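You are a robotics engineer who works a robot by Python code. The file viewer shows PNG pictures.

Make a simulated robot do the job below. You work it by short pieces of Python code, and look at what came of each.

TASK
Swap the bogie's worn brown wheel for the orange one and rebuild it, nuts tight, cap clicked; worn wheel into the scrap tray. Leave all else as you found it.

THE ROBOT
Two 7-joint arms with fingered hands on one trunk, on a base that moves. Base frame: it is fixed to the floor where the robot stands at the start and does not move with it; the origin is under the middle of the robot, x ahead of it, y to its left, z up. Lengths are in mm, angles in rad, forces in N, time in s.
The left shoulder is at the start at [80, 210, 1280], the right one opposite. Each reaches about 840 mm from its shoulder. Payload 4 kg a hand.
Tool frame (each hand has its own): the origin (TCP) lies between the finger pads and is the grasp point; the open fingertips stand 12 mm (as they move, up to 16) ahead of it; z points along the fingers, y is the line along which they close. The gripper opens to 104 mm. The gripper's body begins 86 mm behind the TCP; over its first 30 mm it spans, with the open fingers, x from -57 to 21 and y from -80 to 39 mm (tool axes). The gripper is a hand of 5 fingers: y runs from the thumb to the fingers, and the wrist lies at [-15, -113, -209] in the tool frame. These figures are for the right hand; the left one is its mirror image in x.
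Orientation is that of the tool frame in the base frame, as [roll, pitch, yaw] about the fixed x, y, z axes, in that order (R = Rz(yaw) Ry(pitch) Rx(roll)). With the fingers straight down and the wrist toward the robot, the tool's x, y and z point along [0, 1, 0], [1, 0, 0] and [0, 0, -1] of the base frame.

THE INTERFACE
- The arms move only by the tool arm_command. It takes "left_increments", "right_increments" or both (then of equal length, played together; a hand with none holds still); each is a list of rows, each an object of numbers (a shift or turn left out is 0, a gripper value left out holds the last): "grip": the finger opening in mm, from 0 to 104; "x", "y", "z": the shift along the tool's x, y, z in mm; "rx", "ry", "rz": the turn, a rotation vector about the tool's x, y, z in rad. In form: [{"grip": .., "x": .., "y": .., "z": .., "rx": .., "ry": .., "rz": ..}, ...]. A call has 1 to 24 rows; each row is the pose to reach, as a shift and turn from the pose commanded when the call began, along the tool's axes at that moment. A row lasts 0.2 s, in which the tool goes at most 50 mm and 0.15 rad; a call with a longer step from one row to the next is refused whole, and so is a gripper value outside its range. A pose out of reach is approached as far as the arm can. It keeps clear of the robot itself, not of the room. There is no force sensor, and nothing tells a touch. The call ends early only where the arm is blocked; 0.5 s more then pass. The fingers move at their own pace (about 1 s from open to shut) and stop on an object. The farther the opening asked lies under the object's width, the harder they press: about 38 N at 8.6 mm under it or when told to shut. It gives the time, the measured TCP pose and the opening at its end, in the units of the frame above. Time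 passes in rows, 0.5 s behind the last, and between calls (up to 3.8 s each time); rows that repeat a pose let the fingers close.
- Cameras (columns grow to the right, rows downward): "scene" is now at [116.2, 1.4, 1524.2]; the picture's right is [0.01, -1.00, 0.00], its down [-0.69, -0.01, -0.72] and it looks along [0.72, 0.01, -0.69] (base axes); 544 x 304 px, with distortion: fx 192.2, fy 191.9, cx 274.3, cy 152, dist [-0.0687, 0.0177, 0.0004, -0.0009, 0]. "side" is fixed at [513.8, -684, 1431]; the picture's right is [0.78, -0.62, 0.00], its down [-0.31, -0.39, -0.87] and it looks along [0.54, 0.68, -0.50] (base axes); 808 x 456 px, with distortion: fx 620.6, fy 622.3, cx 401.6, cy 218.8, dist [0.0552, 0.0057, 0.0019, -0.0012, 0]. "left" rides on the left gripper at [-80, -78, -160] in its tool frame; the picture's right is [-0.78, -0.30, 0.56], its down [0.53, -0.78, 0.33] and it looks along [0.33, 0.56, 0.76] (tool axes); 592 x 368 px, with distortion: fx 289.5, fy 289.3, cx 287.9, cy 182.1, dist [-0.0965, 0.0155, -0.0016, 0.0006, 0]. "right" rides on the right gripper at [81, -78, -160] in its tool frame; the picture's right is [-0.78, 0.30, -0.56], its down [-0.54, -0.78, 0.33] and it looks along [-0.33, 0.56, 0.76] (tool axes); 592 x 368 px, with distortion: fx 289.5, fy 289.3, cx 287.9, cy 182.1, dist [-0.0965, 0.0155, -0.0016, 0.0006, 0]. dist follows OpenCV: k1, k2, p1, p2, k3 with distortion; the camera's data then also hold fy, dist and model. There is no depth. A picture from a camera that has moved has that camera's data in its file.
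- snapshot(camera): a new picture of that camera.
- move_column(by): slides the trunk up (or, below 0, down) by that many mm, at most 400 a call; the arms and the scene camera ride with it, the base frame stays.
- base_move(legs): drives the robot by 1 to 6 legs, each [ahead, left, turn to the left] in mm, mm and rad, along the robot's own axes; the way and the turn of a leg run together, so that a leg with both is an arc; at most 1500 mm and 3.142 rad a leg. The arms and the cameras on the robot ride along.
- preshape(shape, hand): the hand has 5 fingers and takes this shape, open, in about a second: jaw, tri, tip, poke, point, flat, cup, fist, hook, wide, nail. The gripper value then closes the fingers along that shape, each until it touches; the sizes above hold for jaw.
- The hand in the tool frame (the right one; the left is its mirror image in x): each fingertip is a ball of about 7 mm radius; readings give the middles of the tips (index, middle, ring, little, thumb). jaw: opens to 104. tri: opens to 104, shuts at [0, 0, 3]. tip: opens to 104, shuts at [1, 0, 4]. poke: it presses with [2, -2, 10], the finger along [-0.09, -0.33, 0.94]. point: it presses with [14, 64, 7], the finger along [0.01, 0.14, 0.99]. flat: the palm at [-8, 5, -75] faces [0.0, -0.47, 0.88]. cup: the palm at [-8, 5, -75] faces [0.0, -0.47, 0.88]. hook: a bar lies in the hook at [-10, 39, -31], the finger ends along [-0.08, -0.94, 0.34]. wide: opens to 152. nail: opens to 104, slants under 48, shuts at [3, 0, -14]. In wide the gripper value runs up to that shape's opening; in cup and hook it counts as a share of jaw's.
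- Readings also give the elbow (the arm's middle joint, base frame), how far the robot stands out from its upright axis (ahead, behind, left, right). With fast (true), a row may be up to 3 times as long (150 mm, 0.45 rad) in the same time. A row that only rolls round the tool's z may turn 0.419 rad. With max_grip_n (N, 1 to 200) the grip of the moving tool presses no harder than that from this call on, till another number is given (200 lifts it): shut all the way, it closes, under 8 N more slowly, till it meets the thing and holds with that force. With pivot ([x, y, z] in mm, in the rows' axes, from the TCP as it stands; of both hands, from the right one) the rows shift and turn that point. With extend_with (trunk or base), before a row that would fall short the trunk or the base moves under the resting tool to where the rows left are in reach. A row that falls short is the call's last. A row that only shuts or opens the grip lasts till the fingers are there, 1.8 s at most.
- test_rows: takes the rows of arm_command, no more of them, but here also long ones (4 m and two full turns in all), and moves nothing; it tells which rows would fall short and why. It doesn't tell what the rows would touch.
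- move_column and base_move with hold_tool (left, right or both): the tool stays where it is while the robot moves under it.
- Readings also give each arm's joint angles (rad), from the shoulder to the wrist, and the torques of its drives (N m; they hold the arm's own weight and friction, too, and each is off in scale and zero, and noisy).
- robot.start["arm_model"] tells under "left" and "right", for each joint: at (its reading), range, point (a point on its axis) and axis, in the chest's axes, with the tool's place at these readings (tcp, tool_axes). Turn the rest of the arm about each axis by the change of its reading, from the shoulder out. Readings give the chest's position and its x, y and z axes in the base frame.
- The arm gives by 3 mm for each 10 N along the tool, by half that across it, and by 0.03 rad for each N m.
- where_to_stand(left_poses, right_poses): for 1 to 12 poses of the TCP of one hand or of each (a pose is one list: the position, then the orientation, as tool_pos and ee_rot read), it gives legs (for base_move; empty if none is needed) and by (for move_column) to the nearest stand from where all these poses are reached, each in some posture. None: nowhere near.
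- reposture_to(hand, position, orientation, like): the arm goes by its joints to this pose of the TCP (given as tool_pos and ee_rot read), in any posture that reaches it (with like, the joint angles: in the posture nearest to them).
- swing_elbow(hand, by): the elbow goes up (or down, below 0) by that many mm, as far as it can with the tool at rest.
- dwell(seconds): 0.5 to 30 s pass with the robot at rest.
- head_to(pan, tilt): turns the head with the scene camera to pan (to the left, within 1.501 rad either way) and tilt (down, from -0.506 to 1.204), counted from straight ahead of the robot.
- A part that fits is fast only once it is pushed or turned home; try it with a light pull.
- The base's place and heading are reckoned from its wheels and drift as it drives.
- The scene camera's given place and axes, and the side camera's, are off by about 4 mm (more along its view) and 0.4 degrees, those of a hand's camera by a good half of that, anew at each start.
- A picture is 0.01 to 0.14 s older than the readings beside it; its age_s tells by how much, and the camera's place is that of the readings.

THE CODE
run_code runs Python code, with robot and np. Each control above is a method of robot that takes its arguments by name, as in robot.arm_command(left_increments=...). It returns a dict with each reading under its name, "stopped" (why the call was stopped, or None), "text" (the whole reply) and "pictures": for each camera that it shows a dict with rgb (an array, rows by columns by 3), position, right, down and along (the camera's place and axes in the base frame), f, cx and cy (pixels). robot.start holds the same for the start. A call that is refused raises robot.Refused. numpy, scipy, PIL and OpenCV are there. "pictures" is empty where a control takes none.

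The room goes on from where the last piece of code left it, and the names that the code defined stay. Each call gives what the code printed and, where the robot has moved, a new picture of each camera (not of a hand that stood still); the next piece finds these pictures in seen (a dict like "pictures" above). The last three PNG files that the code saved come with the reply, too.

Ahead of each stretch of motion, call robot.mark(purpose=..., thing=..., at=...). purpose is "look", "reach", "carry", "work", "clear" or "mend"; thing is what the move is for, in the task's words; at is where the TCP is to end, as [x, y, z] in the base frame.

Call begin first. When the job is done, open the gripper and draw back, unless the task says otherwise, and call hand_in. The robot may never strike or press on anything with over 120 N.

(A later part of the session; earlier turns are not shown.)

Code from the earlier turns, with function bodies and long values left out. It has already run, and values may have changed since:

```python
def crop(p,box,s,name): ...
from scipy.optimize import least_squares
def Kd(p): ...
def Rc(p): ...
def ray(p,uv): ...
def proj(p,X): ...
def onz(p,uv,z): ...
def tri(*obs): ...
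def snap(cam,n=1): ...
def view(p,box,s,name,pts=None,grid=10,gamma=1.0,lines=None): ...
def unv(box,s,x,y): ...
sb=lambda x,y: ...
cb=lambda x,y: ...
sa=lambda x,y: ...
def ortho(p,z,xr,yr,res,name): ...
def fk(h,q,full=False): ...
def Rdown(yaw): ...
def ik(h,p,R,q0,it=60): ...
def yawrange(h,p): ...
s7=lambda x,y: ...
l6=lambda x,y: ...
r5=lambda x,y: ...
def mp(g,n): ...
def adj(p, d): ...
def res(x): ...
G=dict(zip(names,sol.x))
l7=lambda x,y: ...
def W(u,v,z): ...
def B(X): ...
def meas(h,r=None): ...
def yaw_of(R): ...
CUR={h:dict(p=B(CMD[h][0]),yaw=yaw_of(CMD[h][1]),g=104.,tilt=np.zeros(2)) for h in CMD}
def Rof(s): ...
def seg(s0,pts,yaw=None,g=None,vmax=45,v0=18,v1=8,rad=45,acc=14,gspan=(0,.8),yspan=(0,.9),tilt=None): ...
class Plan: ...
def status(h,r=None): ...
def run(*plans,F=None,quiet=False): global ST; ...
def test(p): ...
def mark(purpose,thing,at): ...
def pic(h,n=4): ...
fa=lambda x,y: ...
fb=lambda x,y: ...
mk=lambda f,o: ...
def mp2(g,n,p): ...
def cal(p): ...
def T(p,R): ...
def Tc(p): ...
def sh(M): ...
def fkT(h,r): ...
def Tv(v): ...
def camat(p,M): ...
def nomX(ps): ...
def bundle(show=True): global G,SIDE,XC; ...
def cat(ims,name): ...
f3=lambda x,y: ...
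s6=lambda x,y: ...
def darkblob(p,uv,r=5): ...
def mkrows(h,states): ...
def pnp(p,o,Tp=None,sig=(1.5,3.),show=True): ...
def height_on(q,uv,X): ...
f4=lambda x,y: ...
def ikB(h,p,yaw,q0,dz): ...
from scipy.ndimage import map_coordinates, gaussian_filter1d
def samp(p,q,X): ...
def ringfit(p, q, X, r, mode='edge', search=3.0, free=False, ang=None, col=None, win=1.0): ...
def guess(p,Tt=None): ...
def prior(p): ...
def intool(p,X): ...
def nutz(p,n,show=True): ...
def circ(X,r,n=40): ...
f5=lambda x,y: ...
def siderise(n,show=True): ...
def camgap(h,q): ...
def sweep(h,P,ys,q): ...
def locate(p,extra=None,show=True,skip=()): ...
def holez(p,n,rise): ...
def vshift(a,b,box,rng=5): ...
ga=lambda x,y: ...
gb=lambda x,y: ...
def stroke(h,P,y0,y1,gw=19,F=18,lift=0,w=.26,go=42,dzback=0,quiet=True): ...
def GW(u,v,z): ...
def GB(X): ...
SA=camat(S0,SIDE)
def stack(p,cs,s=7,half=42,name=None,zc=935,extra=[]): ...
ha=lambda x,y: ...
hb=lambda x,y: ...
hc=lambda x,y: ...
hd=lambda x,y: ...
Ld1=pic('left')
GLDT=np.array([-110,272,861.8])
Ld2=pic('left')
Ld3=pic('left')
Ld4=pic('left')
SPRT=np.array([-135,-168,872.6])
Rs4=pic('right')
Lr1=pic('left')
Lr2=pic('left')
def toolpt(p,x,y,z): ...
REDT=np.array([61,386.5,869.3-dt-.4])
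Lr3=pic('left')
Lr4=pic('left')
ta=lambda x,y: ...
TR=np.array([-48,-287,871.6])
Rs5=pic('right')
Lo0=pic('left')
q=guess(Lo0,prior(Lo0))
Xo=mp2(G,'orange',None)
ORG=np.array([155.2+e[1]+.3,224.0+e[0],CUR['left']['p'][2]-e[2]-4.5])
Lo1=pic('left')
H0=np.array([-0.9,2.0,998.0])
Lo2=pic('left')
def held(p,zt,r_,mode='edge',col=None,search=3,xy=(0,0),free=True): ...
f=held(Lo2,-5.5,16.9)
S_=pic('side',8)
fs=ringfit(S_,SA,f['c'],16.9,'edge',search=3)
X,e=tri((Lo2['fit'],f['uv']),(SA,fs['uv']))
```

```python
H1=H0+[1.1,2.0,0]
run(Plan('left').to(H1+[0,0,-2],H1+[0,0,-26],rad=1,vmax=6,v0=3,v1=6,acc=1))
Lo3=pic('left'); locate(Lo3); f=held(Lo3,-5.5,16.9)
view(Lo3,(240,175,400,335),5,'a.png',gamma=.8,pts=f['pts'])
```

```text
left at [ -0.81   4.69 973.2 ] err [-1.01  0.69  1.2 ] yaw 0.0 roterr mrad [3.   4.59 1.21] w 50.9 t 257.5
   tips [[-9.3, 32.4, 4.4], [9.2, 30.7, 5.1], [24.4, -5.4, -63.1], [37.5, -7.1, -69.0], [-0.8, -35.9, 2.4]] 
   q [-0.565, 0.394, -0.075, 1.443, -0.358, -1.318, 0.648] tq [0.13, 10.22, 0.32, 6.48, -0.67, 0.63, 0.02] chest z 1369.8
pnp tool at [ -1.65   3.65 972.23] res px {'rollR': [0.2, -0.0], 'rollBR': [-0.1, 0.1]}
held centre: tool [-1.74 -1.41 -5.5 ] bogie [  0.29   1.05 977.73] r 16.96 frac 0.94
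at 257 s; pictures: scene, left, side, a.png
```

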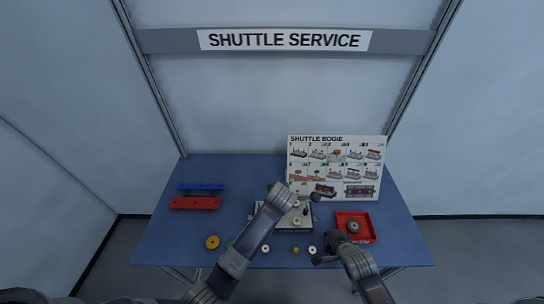

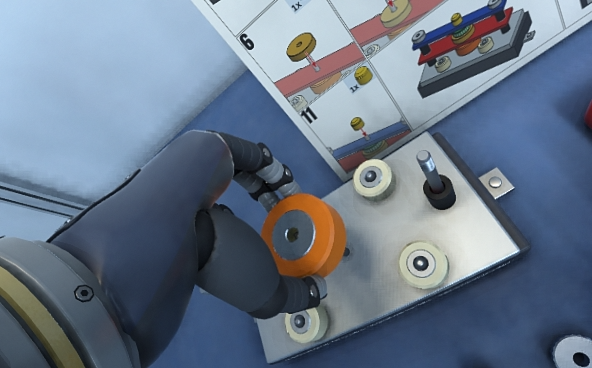

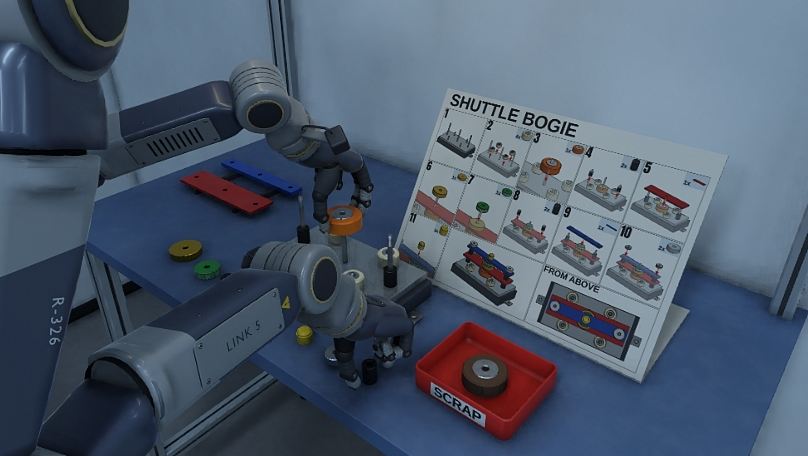

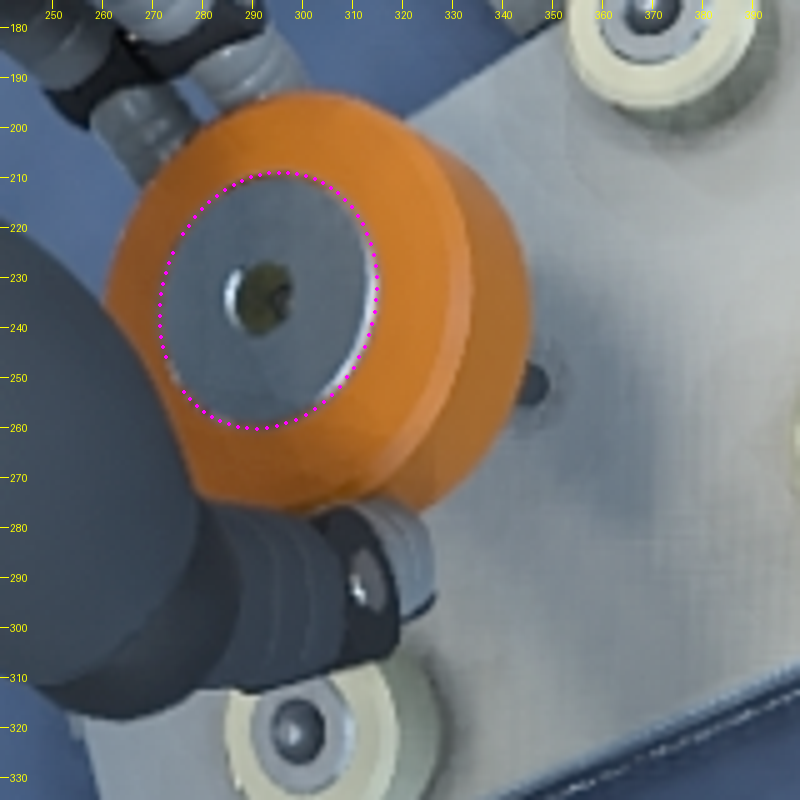

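```python
OS=np.array([H1[0]-.2,H1[1]-.7,908.6])
run(Plan('left').to(OS,vmax=14,v0=8,v1=4,acc=4))
Lo4=pic('left'); locate(Lo4); f=held(Lo4,-5.5,16.9)
mark('clear','orange wheel',OS+[0,0,95])
run(Plan('left').grip(74),quiet=True)
Lo5=pic('left'); locate(Lo5); f=held(Lo5,-5.5,16.9)
cat([view(p,(250,185,355,290),6,None,gamma=.8) for p in (Lo4,Lo5)],'a.png')
```

```text
left at [ -2.07   3.12 910.3 ] err [-2.07 -0.18  1.7 ] yaw 0.0 roterr mrad [3.   4.59 1.21] w 51.2 t 259.4
   tips [[-9.3, 32.4, 4.4], [9.2, 30.7, 5.1], [24.4, -5.4, -63.1], [35.7, -6.7, -69.2], [-0.8, -35.9, 2.4]] 
   q [-0.564, 0.346, -0.08, 1.293, -0.387, -1.134, 0.731] tq [0.1, 9.0, 0.27, 6.57, -0.5, 0.46, -0.02] chest z 1369.8
pnp tool at [ -2.33   3.18 909.87] res px {'rollL': [0.0, 0.1], 'rollR': [0.1, -0.1], 'rollBR': [-0.2, 0.1]}
held centre: tool [-1.64 -1.44 -5.5 ] bogie [ -0.43   0.69 915.37] r 16.90 frac 0.81
pnp tool at [ -2.77   2.9  909.93] res px {'rollL': [0.1, 0.2], 'rollR': [0.1, -0.1], 'rollBR': [-0.1, 0.0]}
held centre: tool [-1.47 -1.   -5.5 ] bogie [ -0.43   0.57 915.43] r 16.96 frac 0.85
at 261 s; pictures: scene, left, side, a.png
```

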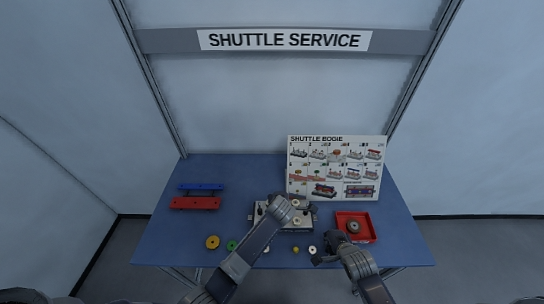

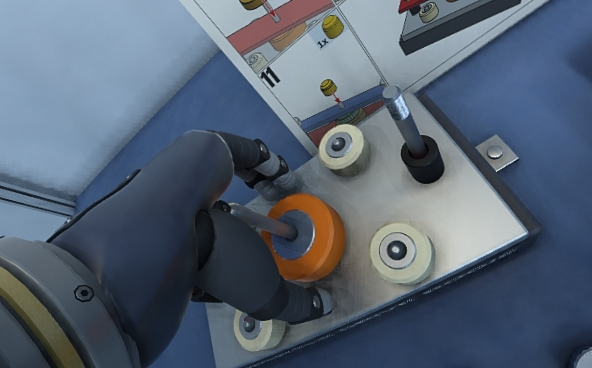

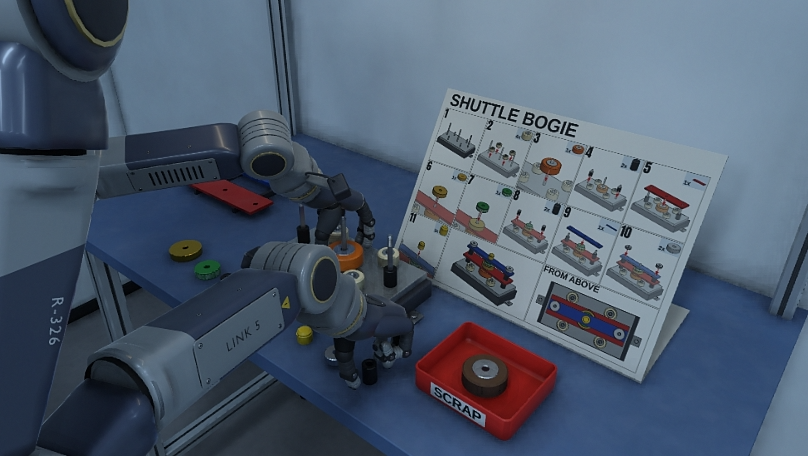

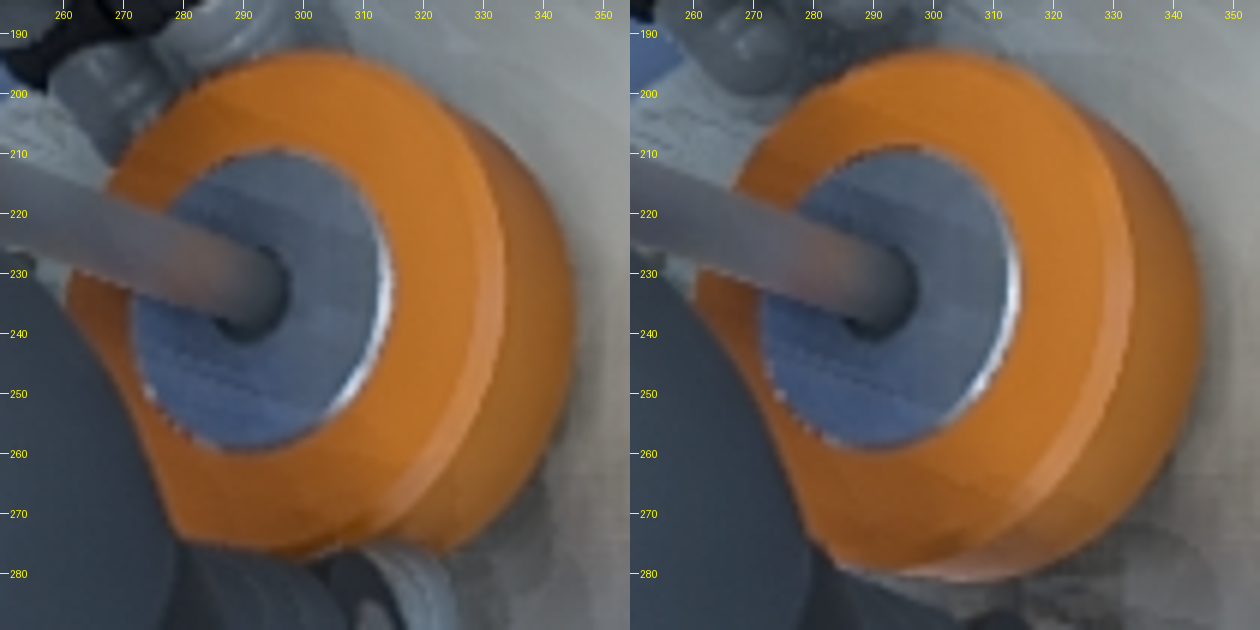

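```python
mark('reach','red plate',REDT)
run(Plan('left').to(OS+[0,0,112],(20,190,1020),REDT+[0,0,125],REDT+[0,0,32],g=72,rad=[25,80,75],v0=12,v1=8))
Lr5=pic('left'); Lr5['Tt']=prior(Lr5); Lr5['fit']=guess(Lr5,Lr5['Tt'])
def platemodel(Lh,Wh,rh):
    P=[];N=[];tag=[]
    for x in np.arange(-Lh+3,Lh-2,3.):
        P+=[(x,Wh,0),(x,-Wh,0)]; N+=[(0,1,0),(0,-1,0)]; tag+=['back','front']
    for y in np.arange(-Wh+2,Wh-1,1.5):
        P+=[(-Lh,y,0),(Lh,y,0)]; N+=[(-1,0,0),(1,0,0)]; tag+=['right','left']
    for x,t in((-G['a'],'hR'),(0,'hC'),(G['a'],'hL')):
        for a in np.arange(0,6.28,.26): P.append((x+rh*np.cos(a),rh*np.sin(a),0)); N.append((-np.cos(a),-np.sin(a),0)); tag.append(t)
    return np.array(P,float),np.array(N,float),np.array(tag)
def platefit(p,x0,dims,col,search=(4,1.5,1.0),show=True):
    # pose of the plate's top face in the tool frame; an edge is where the colour leaves that of the top face just inside
    P,N,tag=platemodel(*dims); q=camat(p,XC[p['hand']]); im=p['rgb'].astype(float); x=np.array(x0,float)
    for se in search:
        M=Tv(x); Pw=P@M[:3,:3].T+M[:3,3]; uv=proj(q,Pw); n=proj(q,Pw+.3*N@M[:3,:3].T)-uv
        tg=proj(q,Pw+.3*np.cross(N,[0,0,1])@M[:3,:3].T)-uv; nn=np.c_[tg[:,1],-tg[:,0]]; nn*=np.sign((nn*n).sum(1))[:,None]; nn/=np.linalg.norm(nn,axis=1)[:,None]
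        s=np.arange(-se-3,se+3.01,.1); S=uv[:,None]+nn[:,None]*s[None,:,None]
        v=np.stack([map_coordinates(im[...,c],[S[...,1],S[...,0]],order=1,mode='nearest') for c in range(3)],-1)
        g=np.linalg.norm(gaussian_filter1d(v,5,axis=1,order=1),axis=-1)*10; m=np.abs(s)<=se; g=g[:,m]; sm=s[m]
        ins=v[:,3:10].mean(1); ok=(ins@np.array(col)>35)
        k=np.array([next((j for j in range(1,len(sm)-1) if gi[j]>=gi[j-1] and gi[j]>gi[j+1] and gi[j]>max(5,.35*gi.max())),-1) for gi in g]); ok&=k>0
        d=sm[k]; tgt=uv+nn*d[:,None]
        def f(x):
            M=Tv(x); return np.r_[((proj(q,P[ok]@M[:3,:3].T+M[:3,3])-tgt[ok])*nn[ok]).sum(1),(x[3:]-x0[3:])*3]
        sol=least_squares(f,x,loss='cauchy',f_scale=.3,x_scale=[1,1,1,.01,.01,.01]); x=sol.x
    res=sol.fun[:-3]; inl=np.abs(res)<.5
    if show: print('plate in tool',x[:3],'rot mrad',x[3:]*1e3,{t:(int((inl&(tag[ok]==t)).sum()),round(float(np.median(res[tag[ok]==t])),2)) for t in map(str,set(tag[ok]))})
    p['pl']=x; p['plpts']=tgt[ok][inl]; return x
def holes(p):
    M=p['Tt']@Tv(p['pl']); H=np.array([GB((M@[x,0,0,1])[:3]) for x in(-G['a'],0,G['a'])]); H[:,1]-=[-G['a'],0,G['a']]; return H
RD=(109.8,27.6,4.9); RC=(1,-.5,-.5); BD=(109.9,15.2,4.9); BC=(-.7,-.3,1)
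for p in (Lr1,Lr2,Lr3): platefit(p,[0,-1.5,.5,0,0,0],RD,RC)
print(holes(Lr1),holes(Lr2))
platefit(Lr4,[0,-1.5,3.5,0,0,0],RD,RC)
platefit(Lr5,[0,-1.5,35,0,0,0],RD,RC,search=(7,3,1.5,1))
view(Lr5,(190,110,510,360),4,'a.png',gamma=.7,pts=Lr5['plpts']); view(Lr2,(170,90,510,345),4,'b.png',gamma=.7,pts=Lr2['plpts'])
```

```text
left at [ 59.01 387.51 902.7 ] err [-1.99  1.01  1.8 ] yaw 0.0 roterr mrad [2.   2.59 1.21] w 73.7 t 265.1
   tips [[-7.9, 42.6, 4.2], [8.1, 43.7, 4.0], [24.7, -6.7, -55.3], [36.2, -8.3, -62.6], [0.3, -43.9, 2.0]] 
   q [0.195, 0.426, 0.339, 1.182, 0.202, -1.028, -0.593] tq [-0.69, 10.1, -0.4, 6.45, 0.29, 0.65, 0.07] chest z 1368.9
plate in tool [ 0.08 -1.13 -1.74] rot mrad [-13.16  -3.62   4.55] {'hC': (14, 0.1), 'back': (37, 0.01), 'right': (35, 0.0), 'hL': (6, -0.21), 'left': (16, 0.03), 'front': (43, -0.08), 'hR': (16, 0.01)}
plate in tool [ 0.36 -1.23 -1.45] rot mrad [ -8.72 -12.58   5.41] {'hC': (20, -0.21), 'back': (44, -0.01), 'right': (35, -0.01), 'hL': (7, -0.42), 'left': (17, -0.13), 'front': (41, -0.09), 'hR': (20, -0.11)}
plate in tool [ 0.32 -1.1  -1.28] rot mrad [ -8.88 -16.25   5.27] {'hC': (25, -0.17), 'back': (45, 0.0), 'right': (35, 0.0), 'hL': (11, -0.21), 'left': (17, -0.1), 'front': (36, -0.11), 'hR': (24, -0.19)}
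[[  0.28  -0.26 927.27]
 [  0.46  -0.26 927.21]
 [  0.63  -0.26 927.15]] [[ -0.5    0.65 997.  ]
 [ -0.09   0.65 996.07]
 [  0.32   0.64 995.13]]
plate in tool [ 0.14 -1.61  2.39] rot mrad [-15.68  -1.68   0.08] {'hC': (21, -0.1), 'back': (46, -0.01), 'right': (35, -0.01), 'hL': (12, -0.12), 'left': (19, -0.06), 'front': (41, -0.11), 'hR': (25, -0.01)}
plate in tool [-1.53 -1.33 33.54] rot mrad [-27.55   2.61  -2.57] {'hC': (22, -0.2), 'back': (51, 0.0), 'right': (35, -0.0), 'left': (15, -0.01), 'front': (41, -0.05), 'hR': (24, -0.01)}
at 265 s; pictures: scene, left, side, a.png, b.png
```

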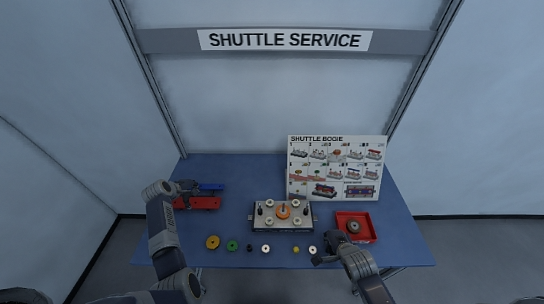

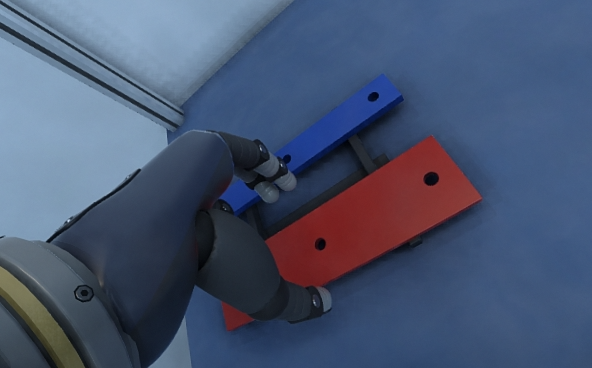

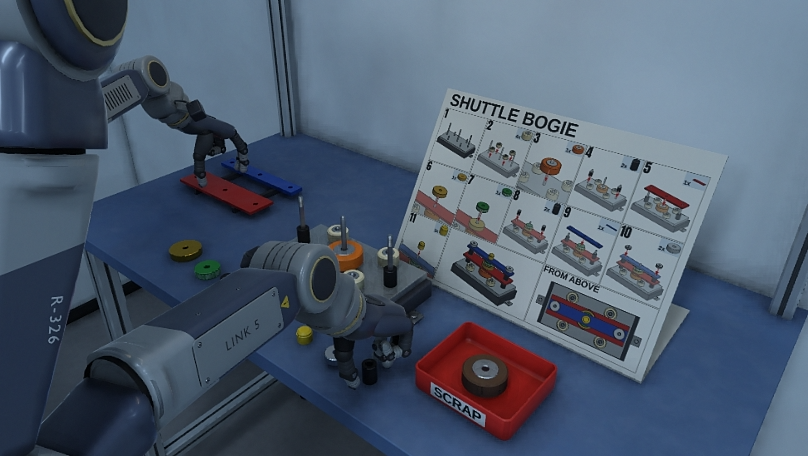

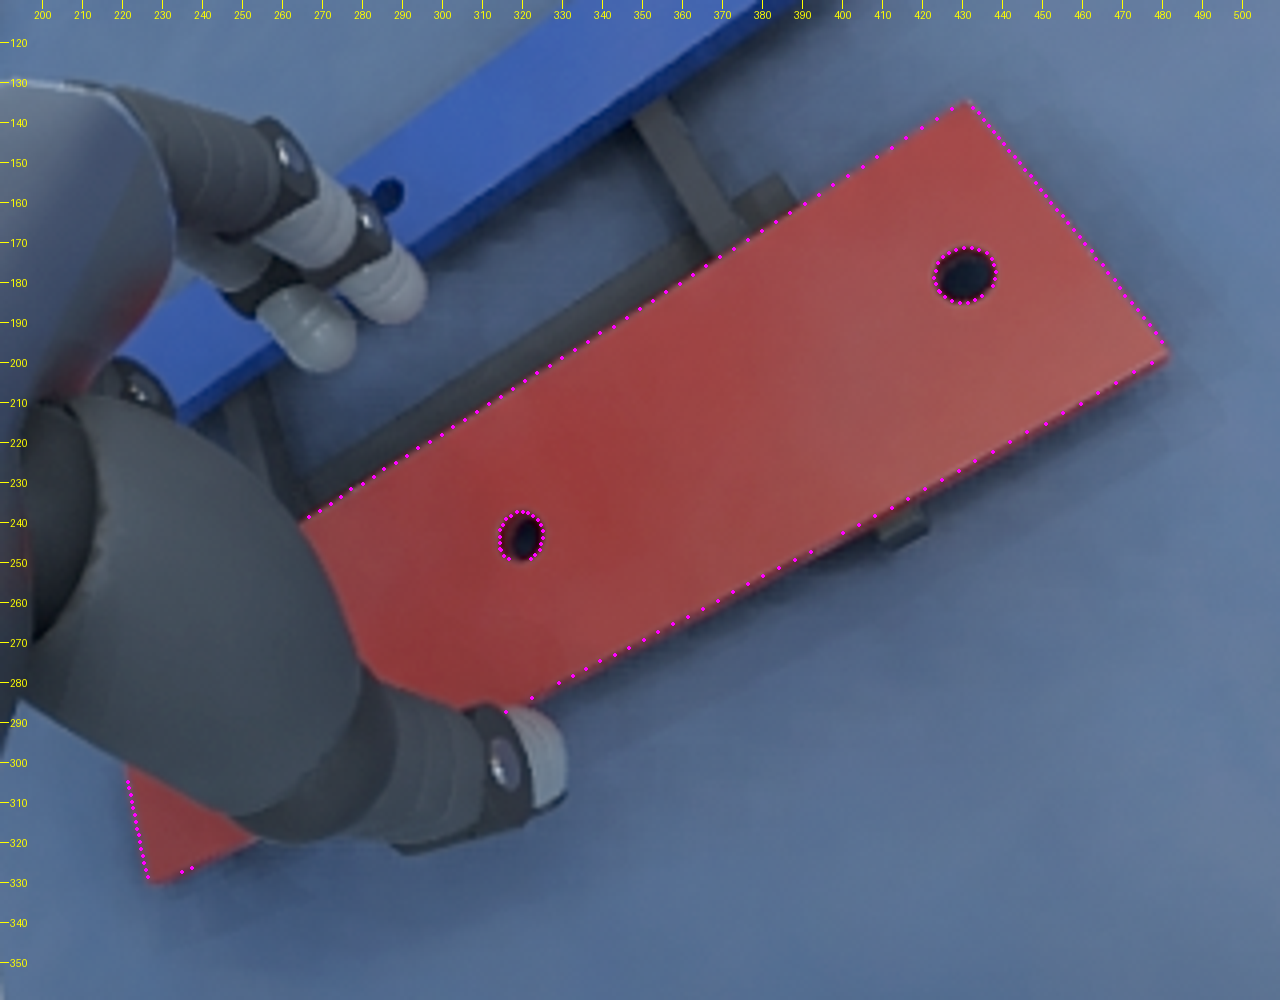

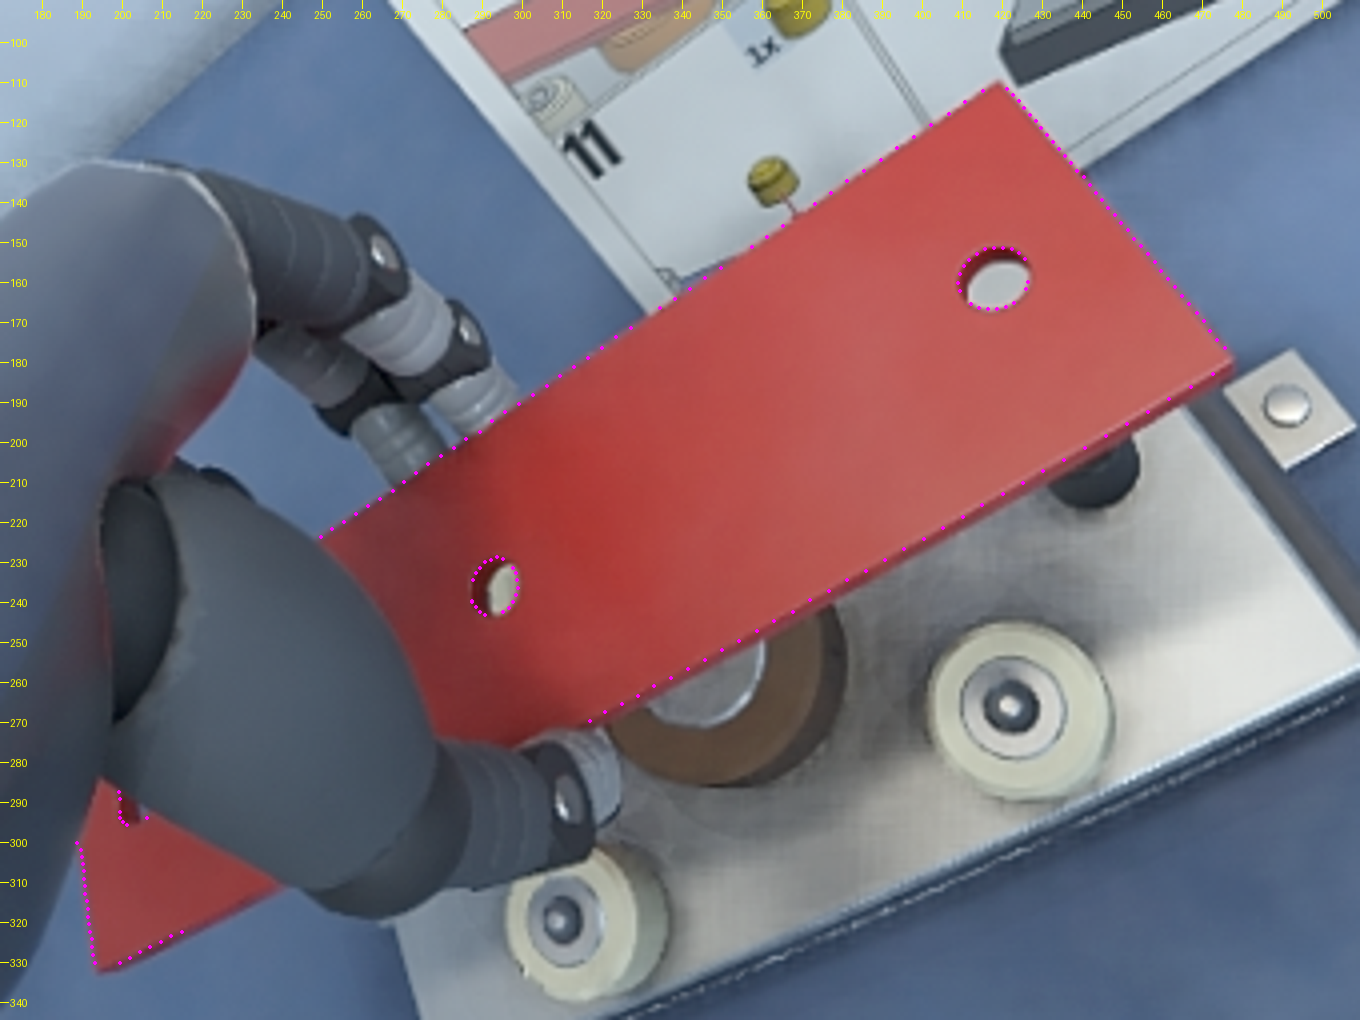

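```python
x=Lr5['pl']; RG=CUR['left']['p']+[x[1]+1.2,x[0]-.1,-(x[2]+1.0)]; print(RG)
run(Plan('left').to(RG+[0,0,16],RG,g=70,vmax=16,v0=12,v1=5,rad=8).grip(47.5),F=18)
Lr6=pic('left'); platefit(Lr6,[0,-1.2,-1,0,0,0],RD,RC)
```

```text
[ 60.87 384.87 866.36]
left at [ 59.83 384.77 868.3 ] err [-1.04 -0.11  1.94] yaw 0.0 roterr mrad [2.   2.59 1.21] w 49.4 t 267.3
   tips [[-9.3, 32.1, 4.3], [8.1, 32.5, 4.7], [24.8, -7.2, -59.8], [35.9, -7.6, -66.0], [0.2, -32.8, 3.2]] 
   q [0.201, 0.421, 0.339, 1.07, 0.225, -0.916, -0.628] tq [-0.08, 11.13, -0.68, 6.72, 0.35, 0.61, 0.09] chest z 1368.8
plate in tool [ 1.06 -0.55 -1.63] rot mrad [-16.32  -1.34  -7.47] {'hC': (24, -0.21), 'back': (44, 0.01), 'right': (34, -0.01), 'hL': (10, -0.33), 'left': (15, -0.1), 'front': (37, -0.1), 'hR': (24, -0.09)}
at 267 s; pictures: scene, left, side
```

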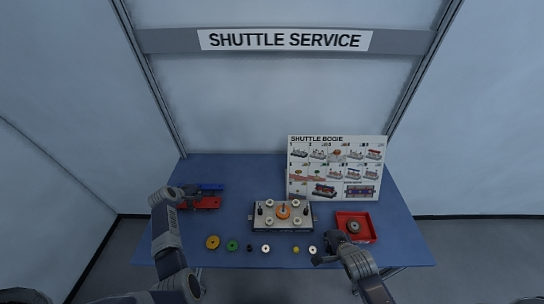

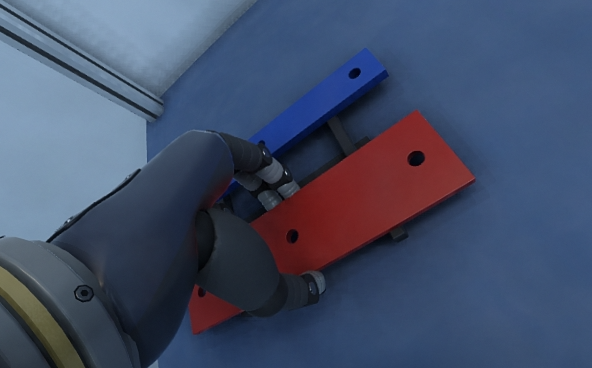

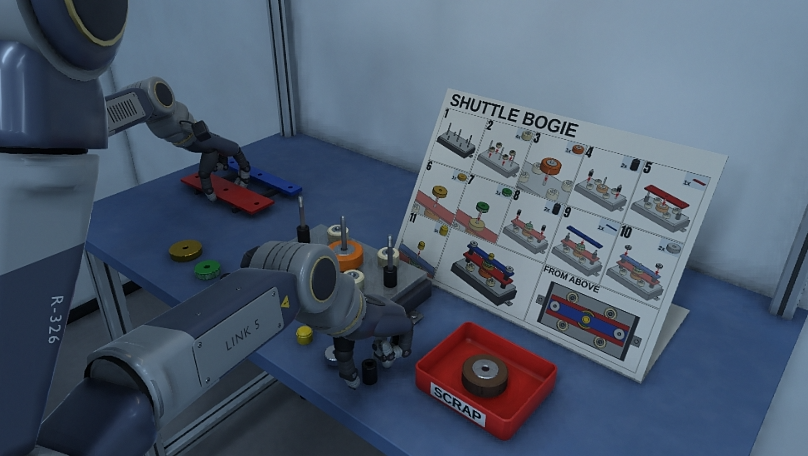

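```python
RH=np.array([-1.0,0.3,986.3])
mark('carry','red plate',(RH[0],RH[1],924.5))
run(Plan('left').to(RG+[0,0,135],(10,170,1003),RH+[0,0,16],RH,yaw=-.008,rad=[85,60,14],v0=7,v1=4,acc=9,vmax=42))
Lr7=pic('left',6); locate(Lr7); platefit(Lr7,Lr6['pl'],RD,RC); print(holes(Lr7))
S_=pic('side',8)
M=Lr7['Tt']@Tv(Lr7['pl'])
view(S_,(270,160,420,260),9,'b.png',gamma=.6,lines=[proj(SA,[GW(0,v,z) for z in(930,1000)]) for v in(-G['a'],0,G['a'])]+[proj(SA,circ((M@[x,0,0,1])[:3],4.9)) for x in(-G['a'],0,G['a'])])
view(Lr7,(170,90,510,345),4,'a.png',gamma=.8)
```

```text
left at [ -2.45   0.03 986.5 ] err [-1.45 -0.27  0.2 ] yaw -0.008 roterr mrad [-3.97  3.62  0.2 ] w 49.7 t 271.8
   tips [[-9.3, 32.1, 4.3], [9.2, 31.4, 3.7], [25.3, -4.6, -65.8], [37.0, -4.4, -70.8], [-0.3, -34.4, 3.9]] 
   q [-0.564, 0.41, -0.082, 1.471, -0.346, -1.356, 0.635] tq [0.06, 10.72, 0.19, 6.84, -0.55, 0.9, 0.02] chest z 1368.9
pnp tool at [ -2.23  -0.4  986.15] res px {'rollL': [0.2, -0.1], 'rollR': [-0.1, 0.1]}
plate in tool [ 1.53 -1.13 -1.03] rot mrad [-17.39 -38.46  -3.14] {'hC': (22, -0.2), 'back': (44, 0.0), 'right': (35, 0.0), 'hL': (11, -0.18), 'left': (19, -0.12), 'front': (41, -0.08), 'hR': (20, 0.01)}
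[[ -0.25   0.39 991.02]
 [ -0.02   0.31 987.18]
 [  0.2    0.23 983.34]]
at 272 s; pictures: scene, left, side, b.png, a.png
```

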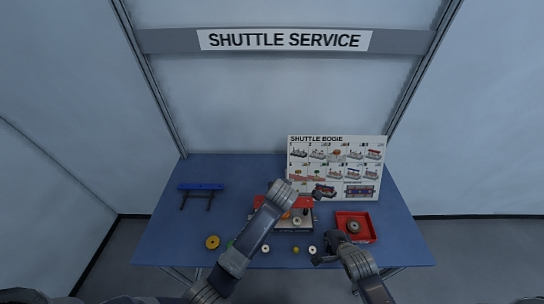

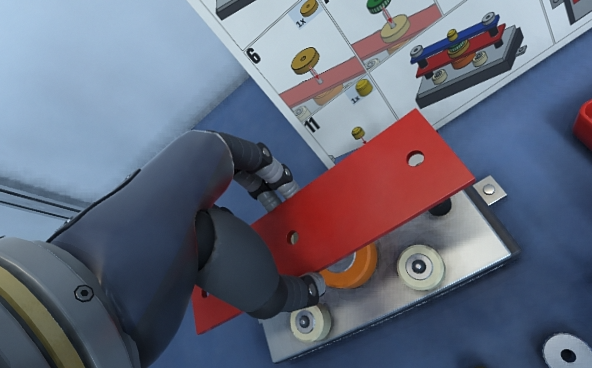

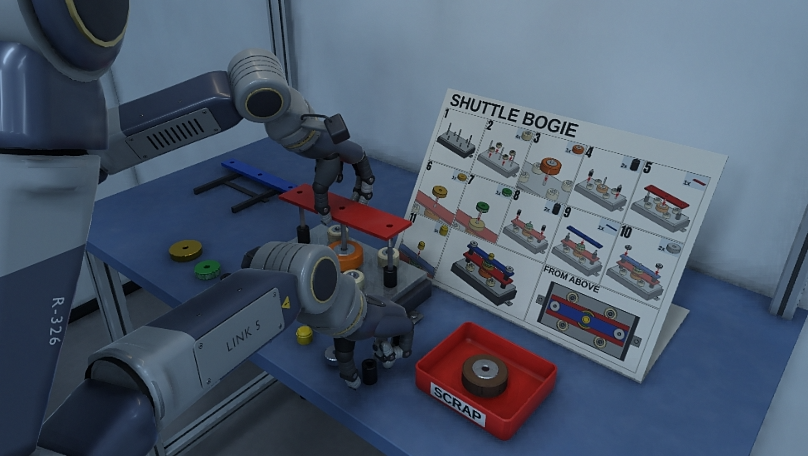

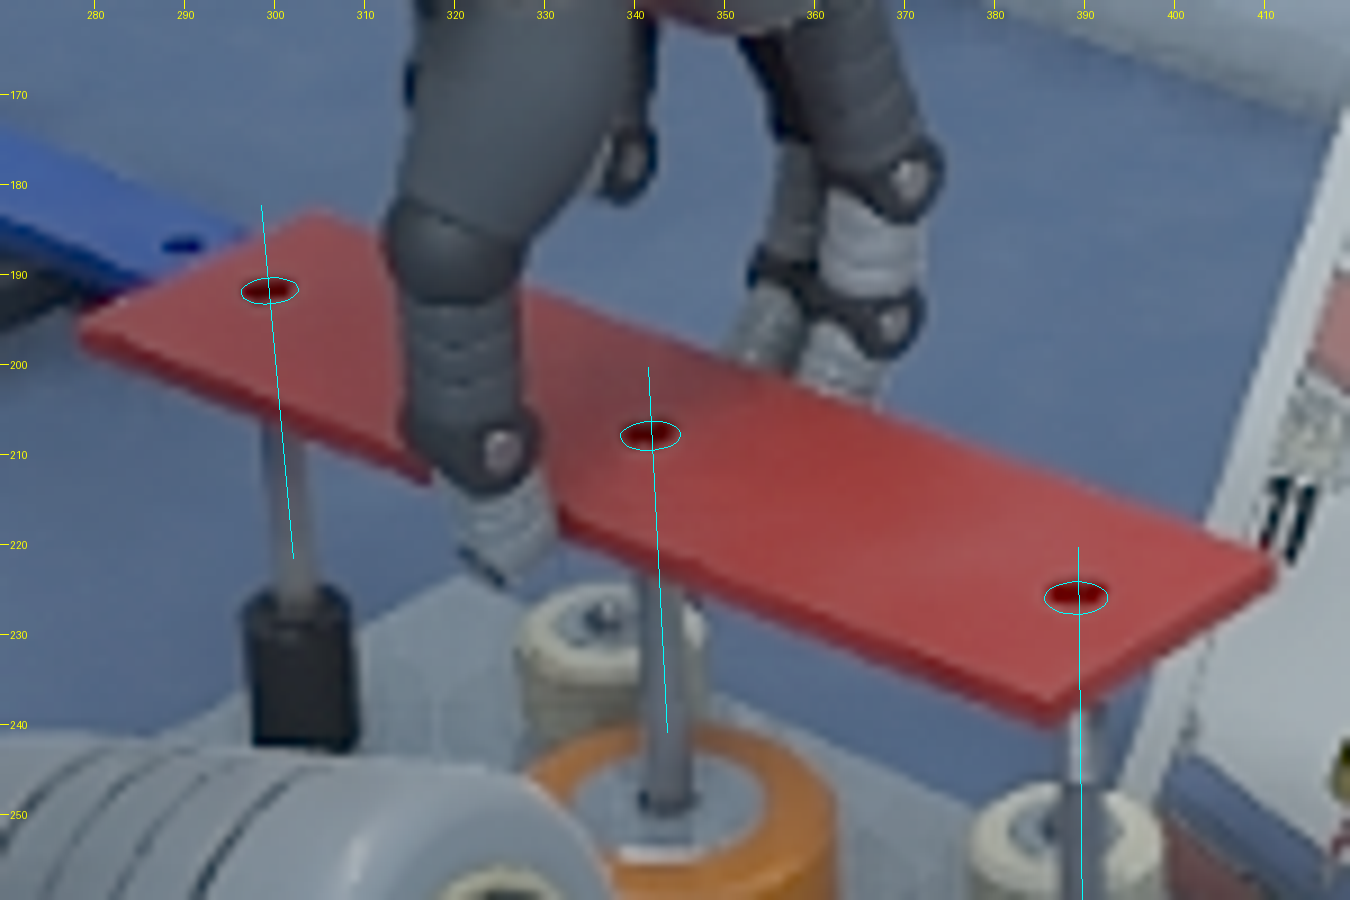

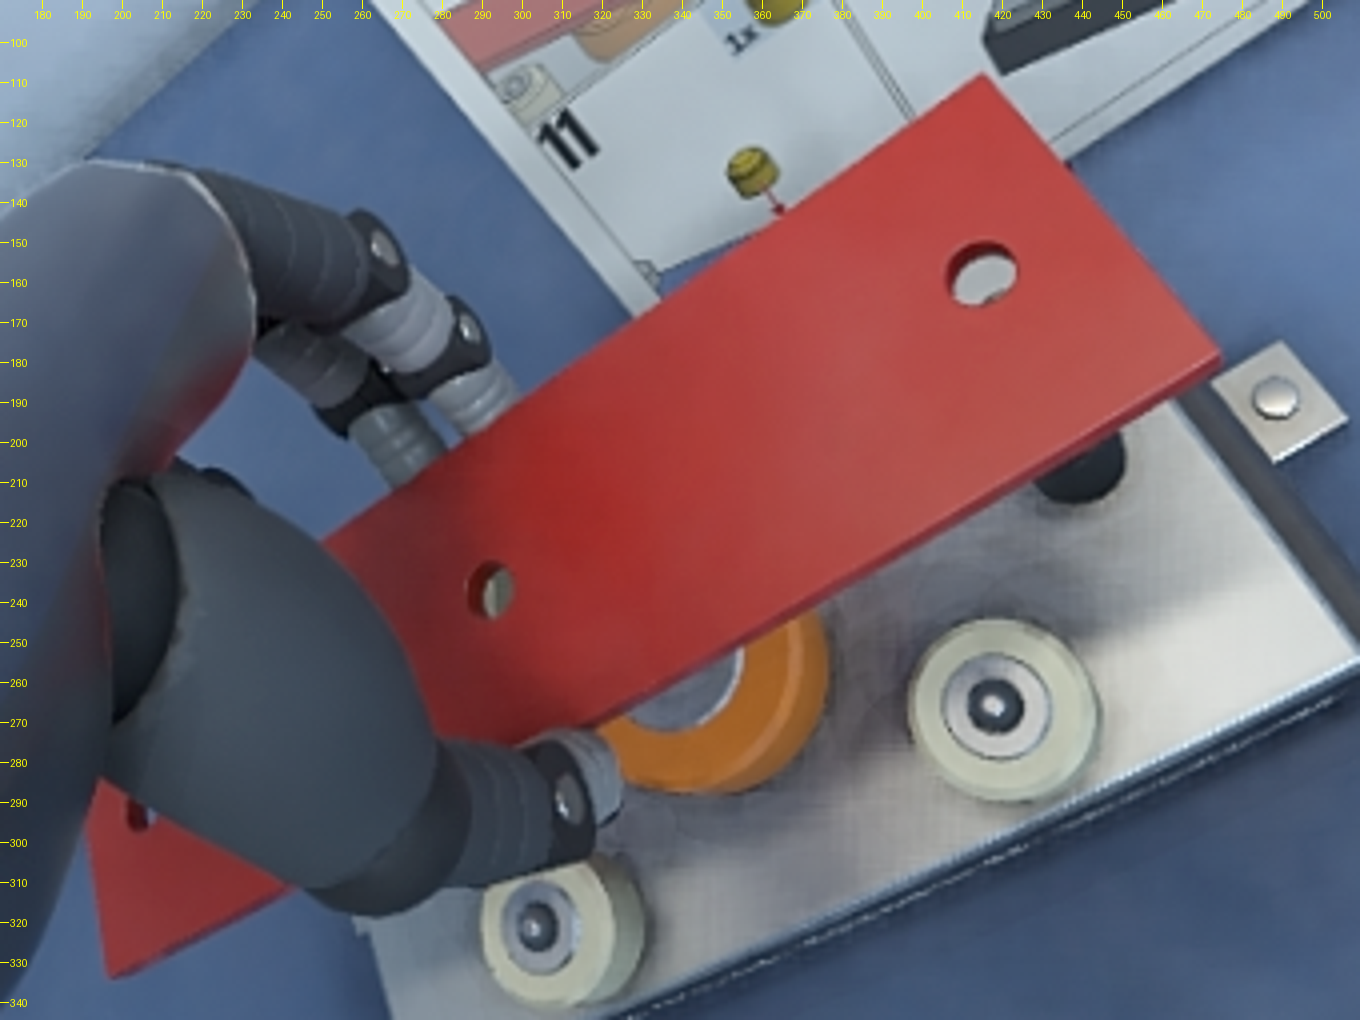

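```python
run(Plan('left').to(RH+[.1,-.2,-24],vmax=4,v0=2,v1=4,acc=.5))
Lr8=pic('left',6); locate(Lr8); platefit(Lr8,Lr7['pl'],RD,RC); print(holes(Lr8))
S_=pic('side',8); view(S_,(270,160,420,270),8,'b.png',gamma=.6)
```

```text
left at [ -2.05   0.45 963.5 ] err [-1.15  0.35  1.2 ] yaw -0.008 roterr mrad [-3.96  4.62  0.19] w 49.7 t 273.7
   tips [[-9.3, 32.1, 4.3], [9.2, 31.4, 3.7], [25.3, -4.6, -65.8], [37.0, -4.4, -70.8], [-0.3, -34.4, 3.9]] 
   q [-0.562, 0.382, -0.084, 1.426, -0.353, -1.286, 0.661] tq [0.12, 10.5, 0.18, 7.02, -0.78, 0.82, 0.04] chest z 1368.9
pnp tool at [ -2.81   0.03 963.48] res px {'rollR': [0.0, 0.1]}
plate in tool [ 1.37 -1.16 -1.1 ] rot mrad [-17.86 -32.04  -4.2 ] {'hC': (15, 0.1), 'back': (45, -0.01), 'right': (35, 0.01), 'hL': (6, -0.11), 'left': (20, -0.02), 'front': (39, -0.07), 'hR': (9, 0.14)}
[[ -0.84   0.64 967.9 ]
 [ -0.63   0.58 964.58]
 [ -0.42   0.52 961.27]]
at 274 s; pictures: scene, left, side, b.png
```

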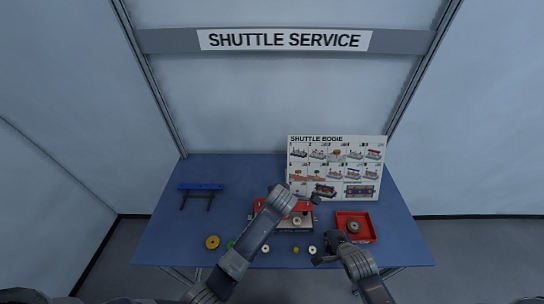

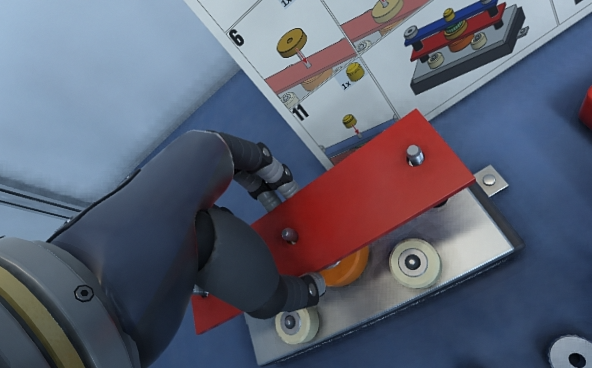

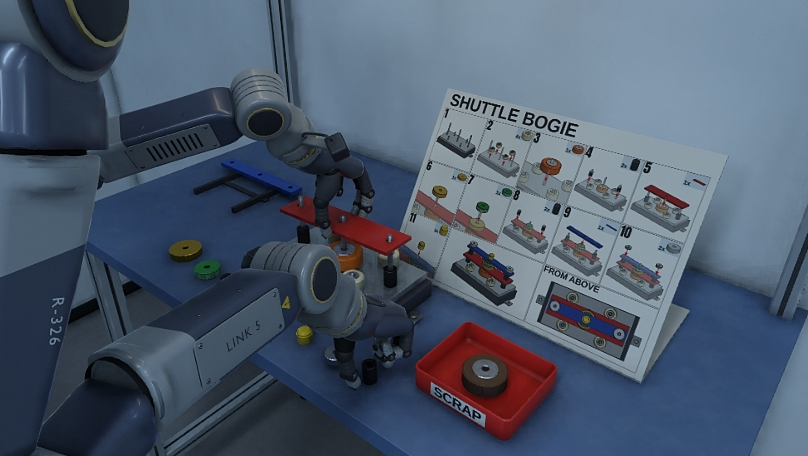

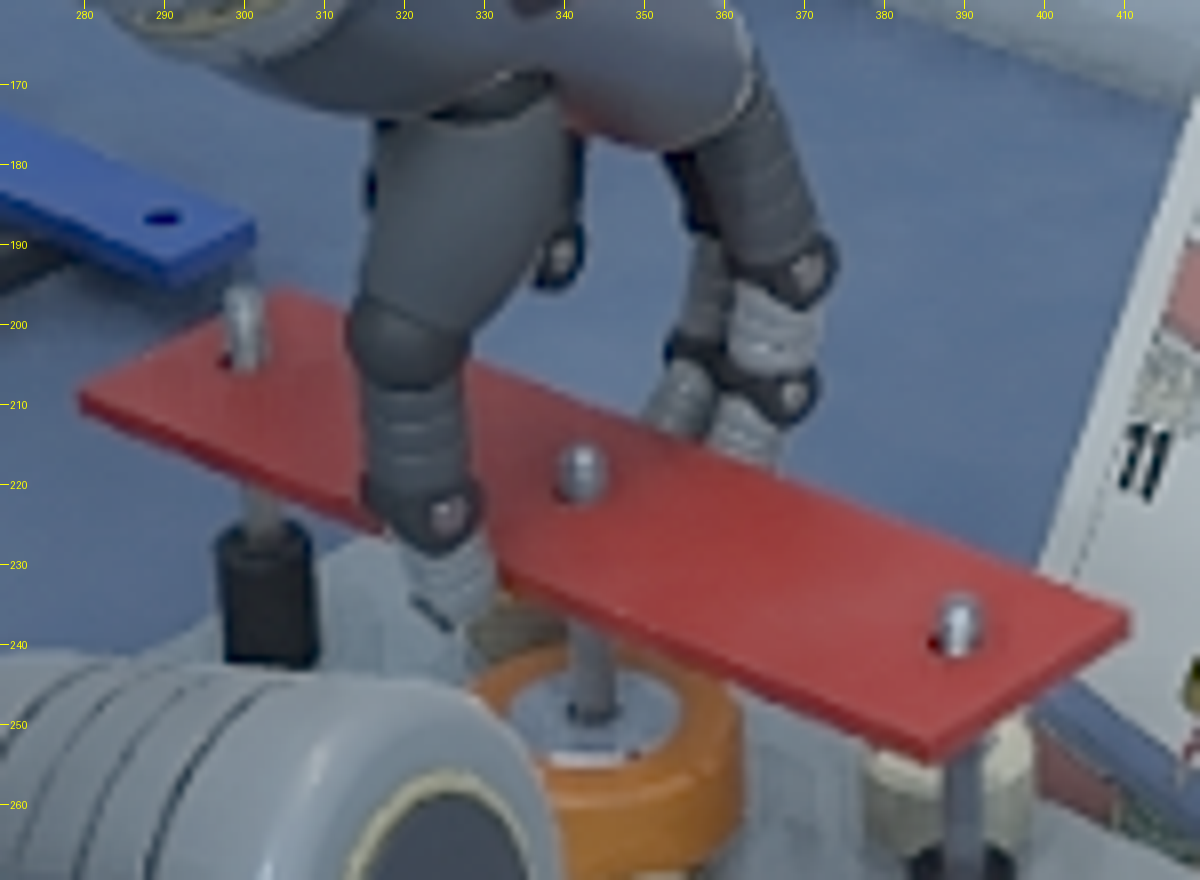

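```python
RS=RH+[.4,-.5,0]; RS[2]=924.3
run(Plan('left').to(RS,vmax=9,v0=6,v1=3,acc=2))
Lr9=pic('left'); locate(Lr9); platefit(Lr9,[1.3,-1.1,-1.5,-.015,0,0],RD,RC); print(holes(Lr9))
mark('clear','red plate',RS+[0,0,90])
run(Plan('left').grip(72),quiet=True)
Lr10=pic('left'); locate(Lr10); platefit(Lr10,Lr9['pl'],RD,RC); print(holes(Lr10))
mark('reach','gold disc',GLDT)
run(Plan('left').to(RS+[0,0,98],GLDT+[0,0,150],GLDT+[0,0,30],yaw=0,g=68,rad=[28,90],v0=12,v1=8))
Ld5=pic('left')
def nolm(p): p['Tt']=prior(p); p['fit']=guess(p,p['Tt']); return p
def discpose(p,x0,r_,col=None,mode='edge',search=3):
    # centre of a level circle of known radius in the tool frame, the height from its size
    x=np.array(x0,float)
    for se in (search,1,1):
        f=ringfit(p,p['fit'],toolpt(p,*x),r_,mode,free=True,col=col,search=se); o=p['fit']['position']; c=o+(f['c']-o)*r_/f['r']; x=intool(p,c)
    print('disc in tool',x,'frac %.2f'%f['frac']); return x
for p in (Ld1,Ld2): f=held(p,-1.5,25.4)
for p in (Ld3,Ld4): f=held(nolm(p),-1.5,25.4)
x=discpose(nolm(Ld5),(0,0,29),25.4)
```

```text
left at [ -1.8    0.19 925.9 ] err [-1.2   0.39  1.6 ] yaw -0.008 roterr mrad [-3.97  3.62  0.2 ] w 50.0 t 275.3
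   tips [[-8.6, 32.4, 4.3], [9.2, 31.4, 3.7], [25.3, -4.6, -65.8], [37.0, -4.4, -70.8], [-0.3, -34.4, 3.9]] 
   q [-0.562, 0.354, -0.089, 1.333, -0.372, -1.175, 0.71] tq [-0.17, 10.15, -0.03, 5.77, -0.51, 0.72, 0.13] chest z 1369.0
pnp tool at [ -3.07   0.07 926.24] res px {'rollR': [0.1, 0.1], 'rollBR': [-0.1, 0.0]}
plate in tool [ 1.38 -0.99 -0.92] rot mrad [-8.71  3.43 -5.18] {'hC': (13, 0.06), 'back': (37, 0.0), 'right': (35, 0.0), 'hL': (10, -0.17), 'left': (15, -0.07), 'front': (44, -0.1), 'hR': (17, 0.01)}
[[ -0.75   0.62 927.1 ]
 [ -0.73   0.62 927.15]
 [ -0.71   0.62 927.2 ]]
pnp tool at [ -3.17   0.1  925.45] res px {'rollR': [0.1, 0.0], 'rollBR': [-0.1, 0.0]}
plate in tool [ 1.28 -0.97 -1.71] rot mrad [-16.02   5.61  -5.41] {'hC': (15, 0.1), 'back': (37, 0.0), 'right': (35, 0.0), 'hL': (9, -0.19), 'left': (15, -0.08), 'front': (47, -0.1), 'hR': (15, 0.1)}
[[ -0.78   0.56 926.95]
 [ -0.8    0.56 927.16]
 [ -0.82   0.56 927.38]]
left at [-110.97  271.22  894.6 ] err [-0.97 -0.78  2.8 ] yaw 0.0 roterr mrad [2.   1.59 1.21] w 68.9 t 280.5
   tips [[-8.1, 42.3, 3.7], [8.7, 41.1, 4.1], [25.0, -6.3, -56.1], [37.1, -8.2, -62.2], [-0.5, -42.8, 3.0]] 
   q [-0.161, -0.278, 0.291, 1.826, 0.161, -0.918, -0.141] tq [-0.02, 1.76, 0.4, 6.4, 0.06, 0.86, 0.04] chest z 1370.5
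held centre: tool [-0.61  0.98 -1.5 ] bogie [  0.96  -0.31 938.46] r 25.86 frac 0.44
held centre: tool [-0.61  1.2  -1.5 ] bogie [  0.43  -0.54 999.94] r 25.19 frac 0.62
held centre: tool [-1.36  0.7  -1.51] bogie [-107.43  270.12  863.71] r 25.90 frac 0.64
held centre: tool [-1.53 -0.29 -1.5 ] bogie [-108.38  269.75  864.18] r 25.77 frac 0.79
disc in tool [-1.88 -0.91 27.38] frac 0.79
at 281 s; pictures: scene, left, side
```

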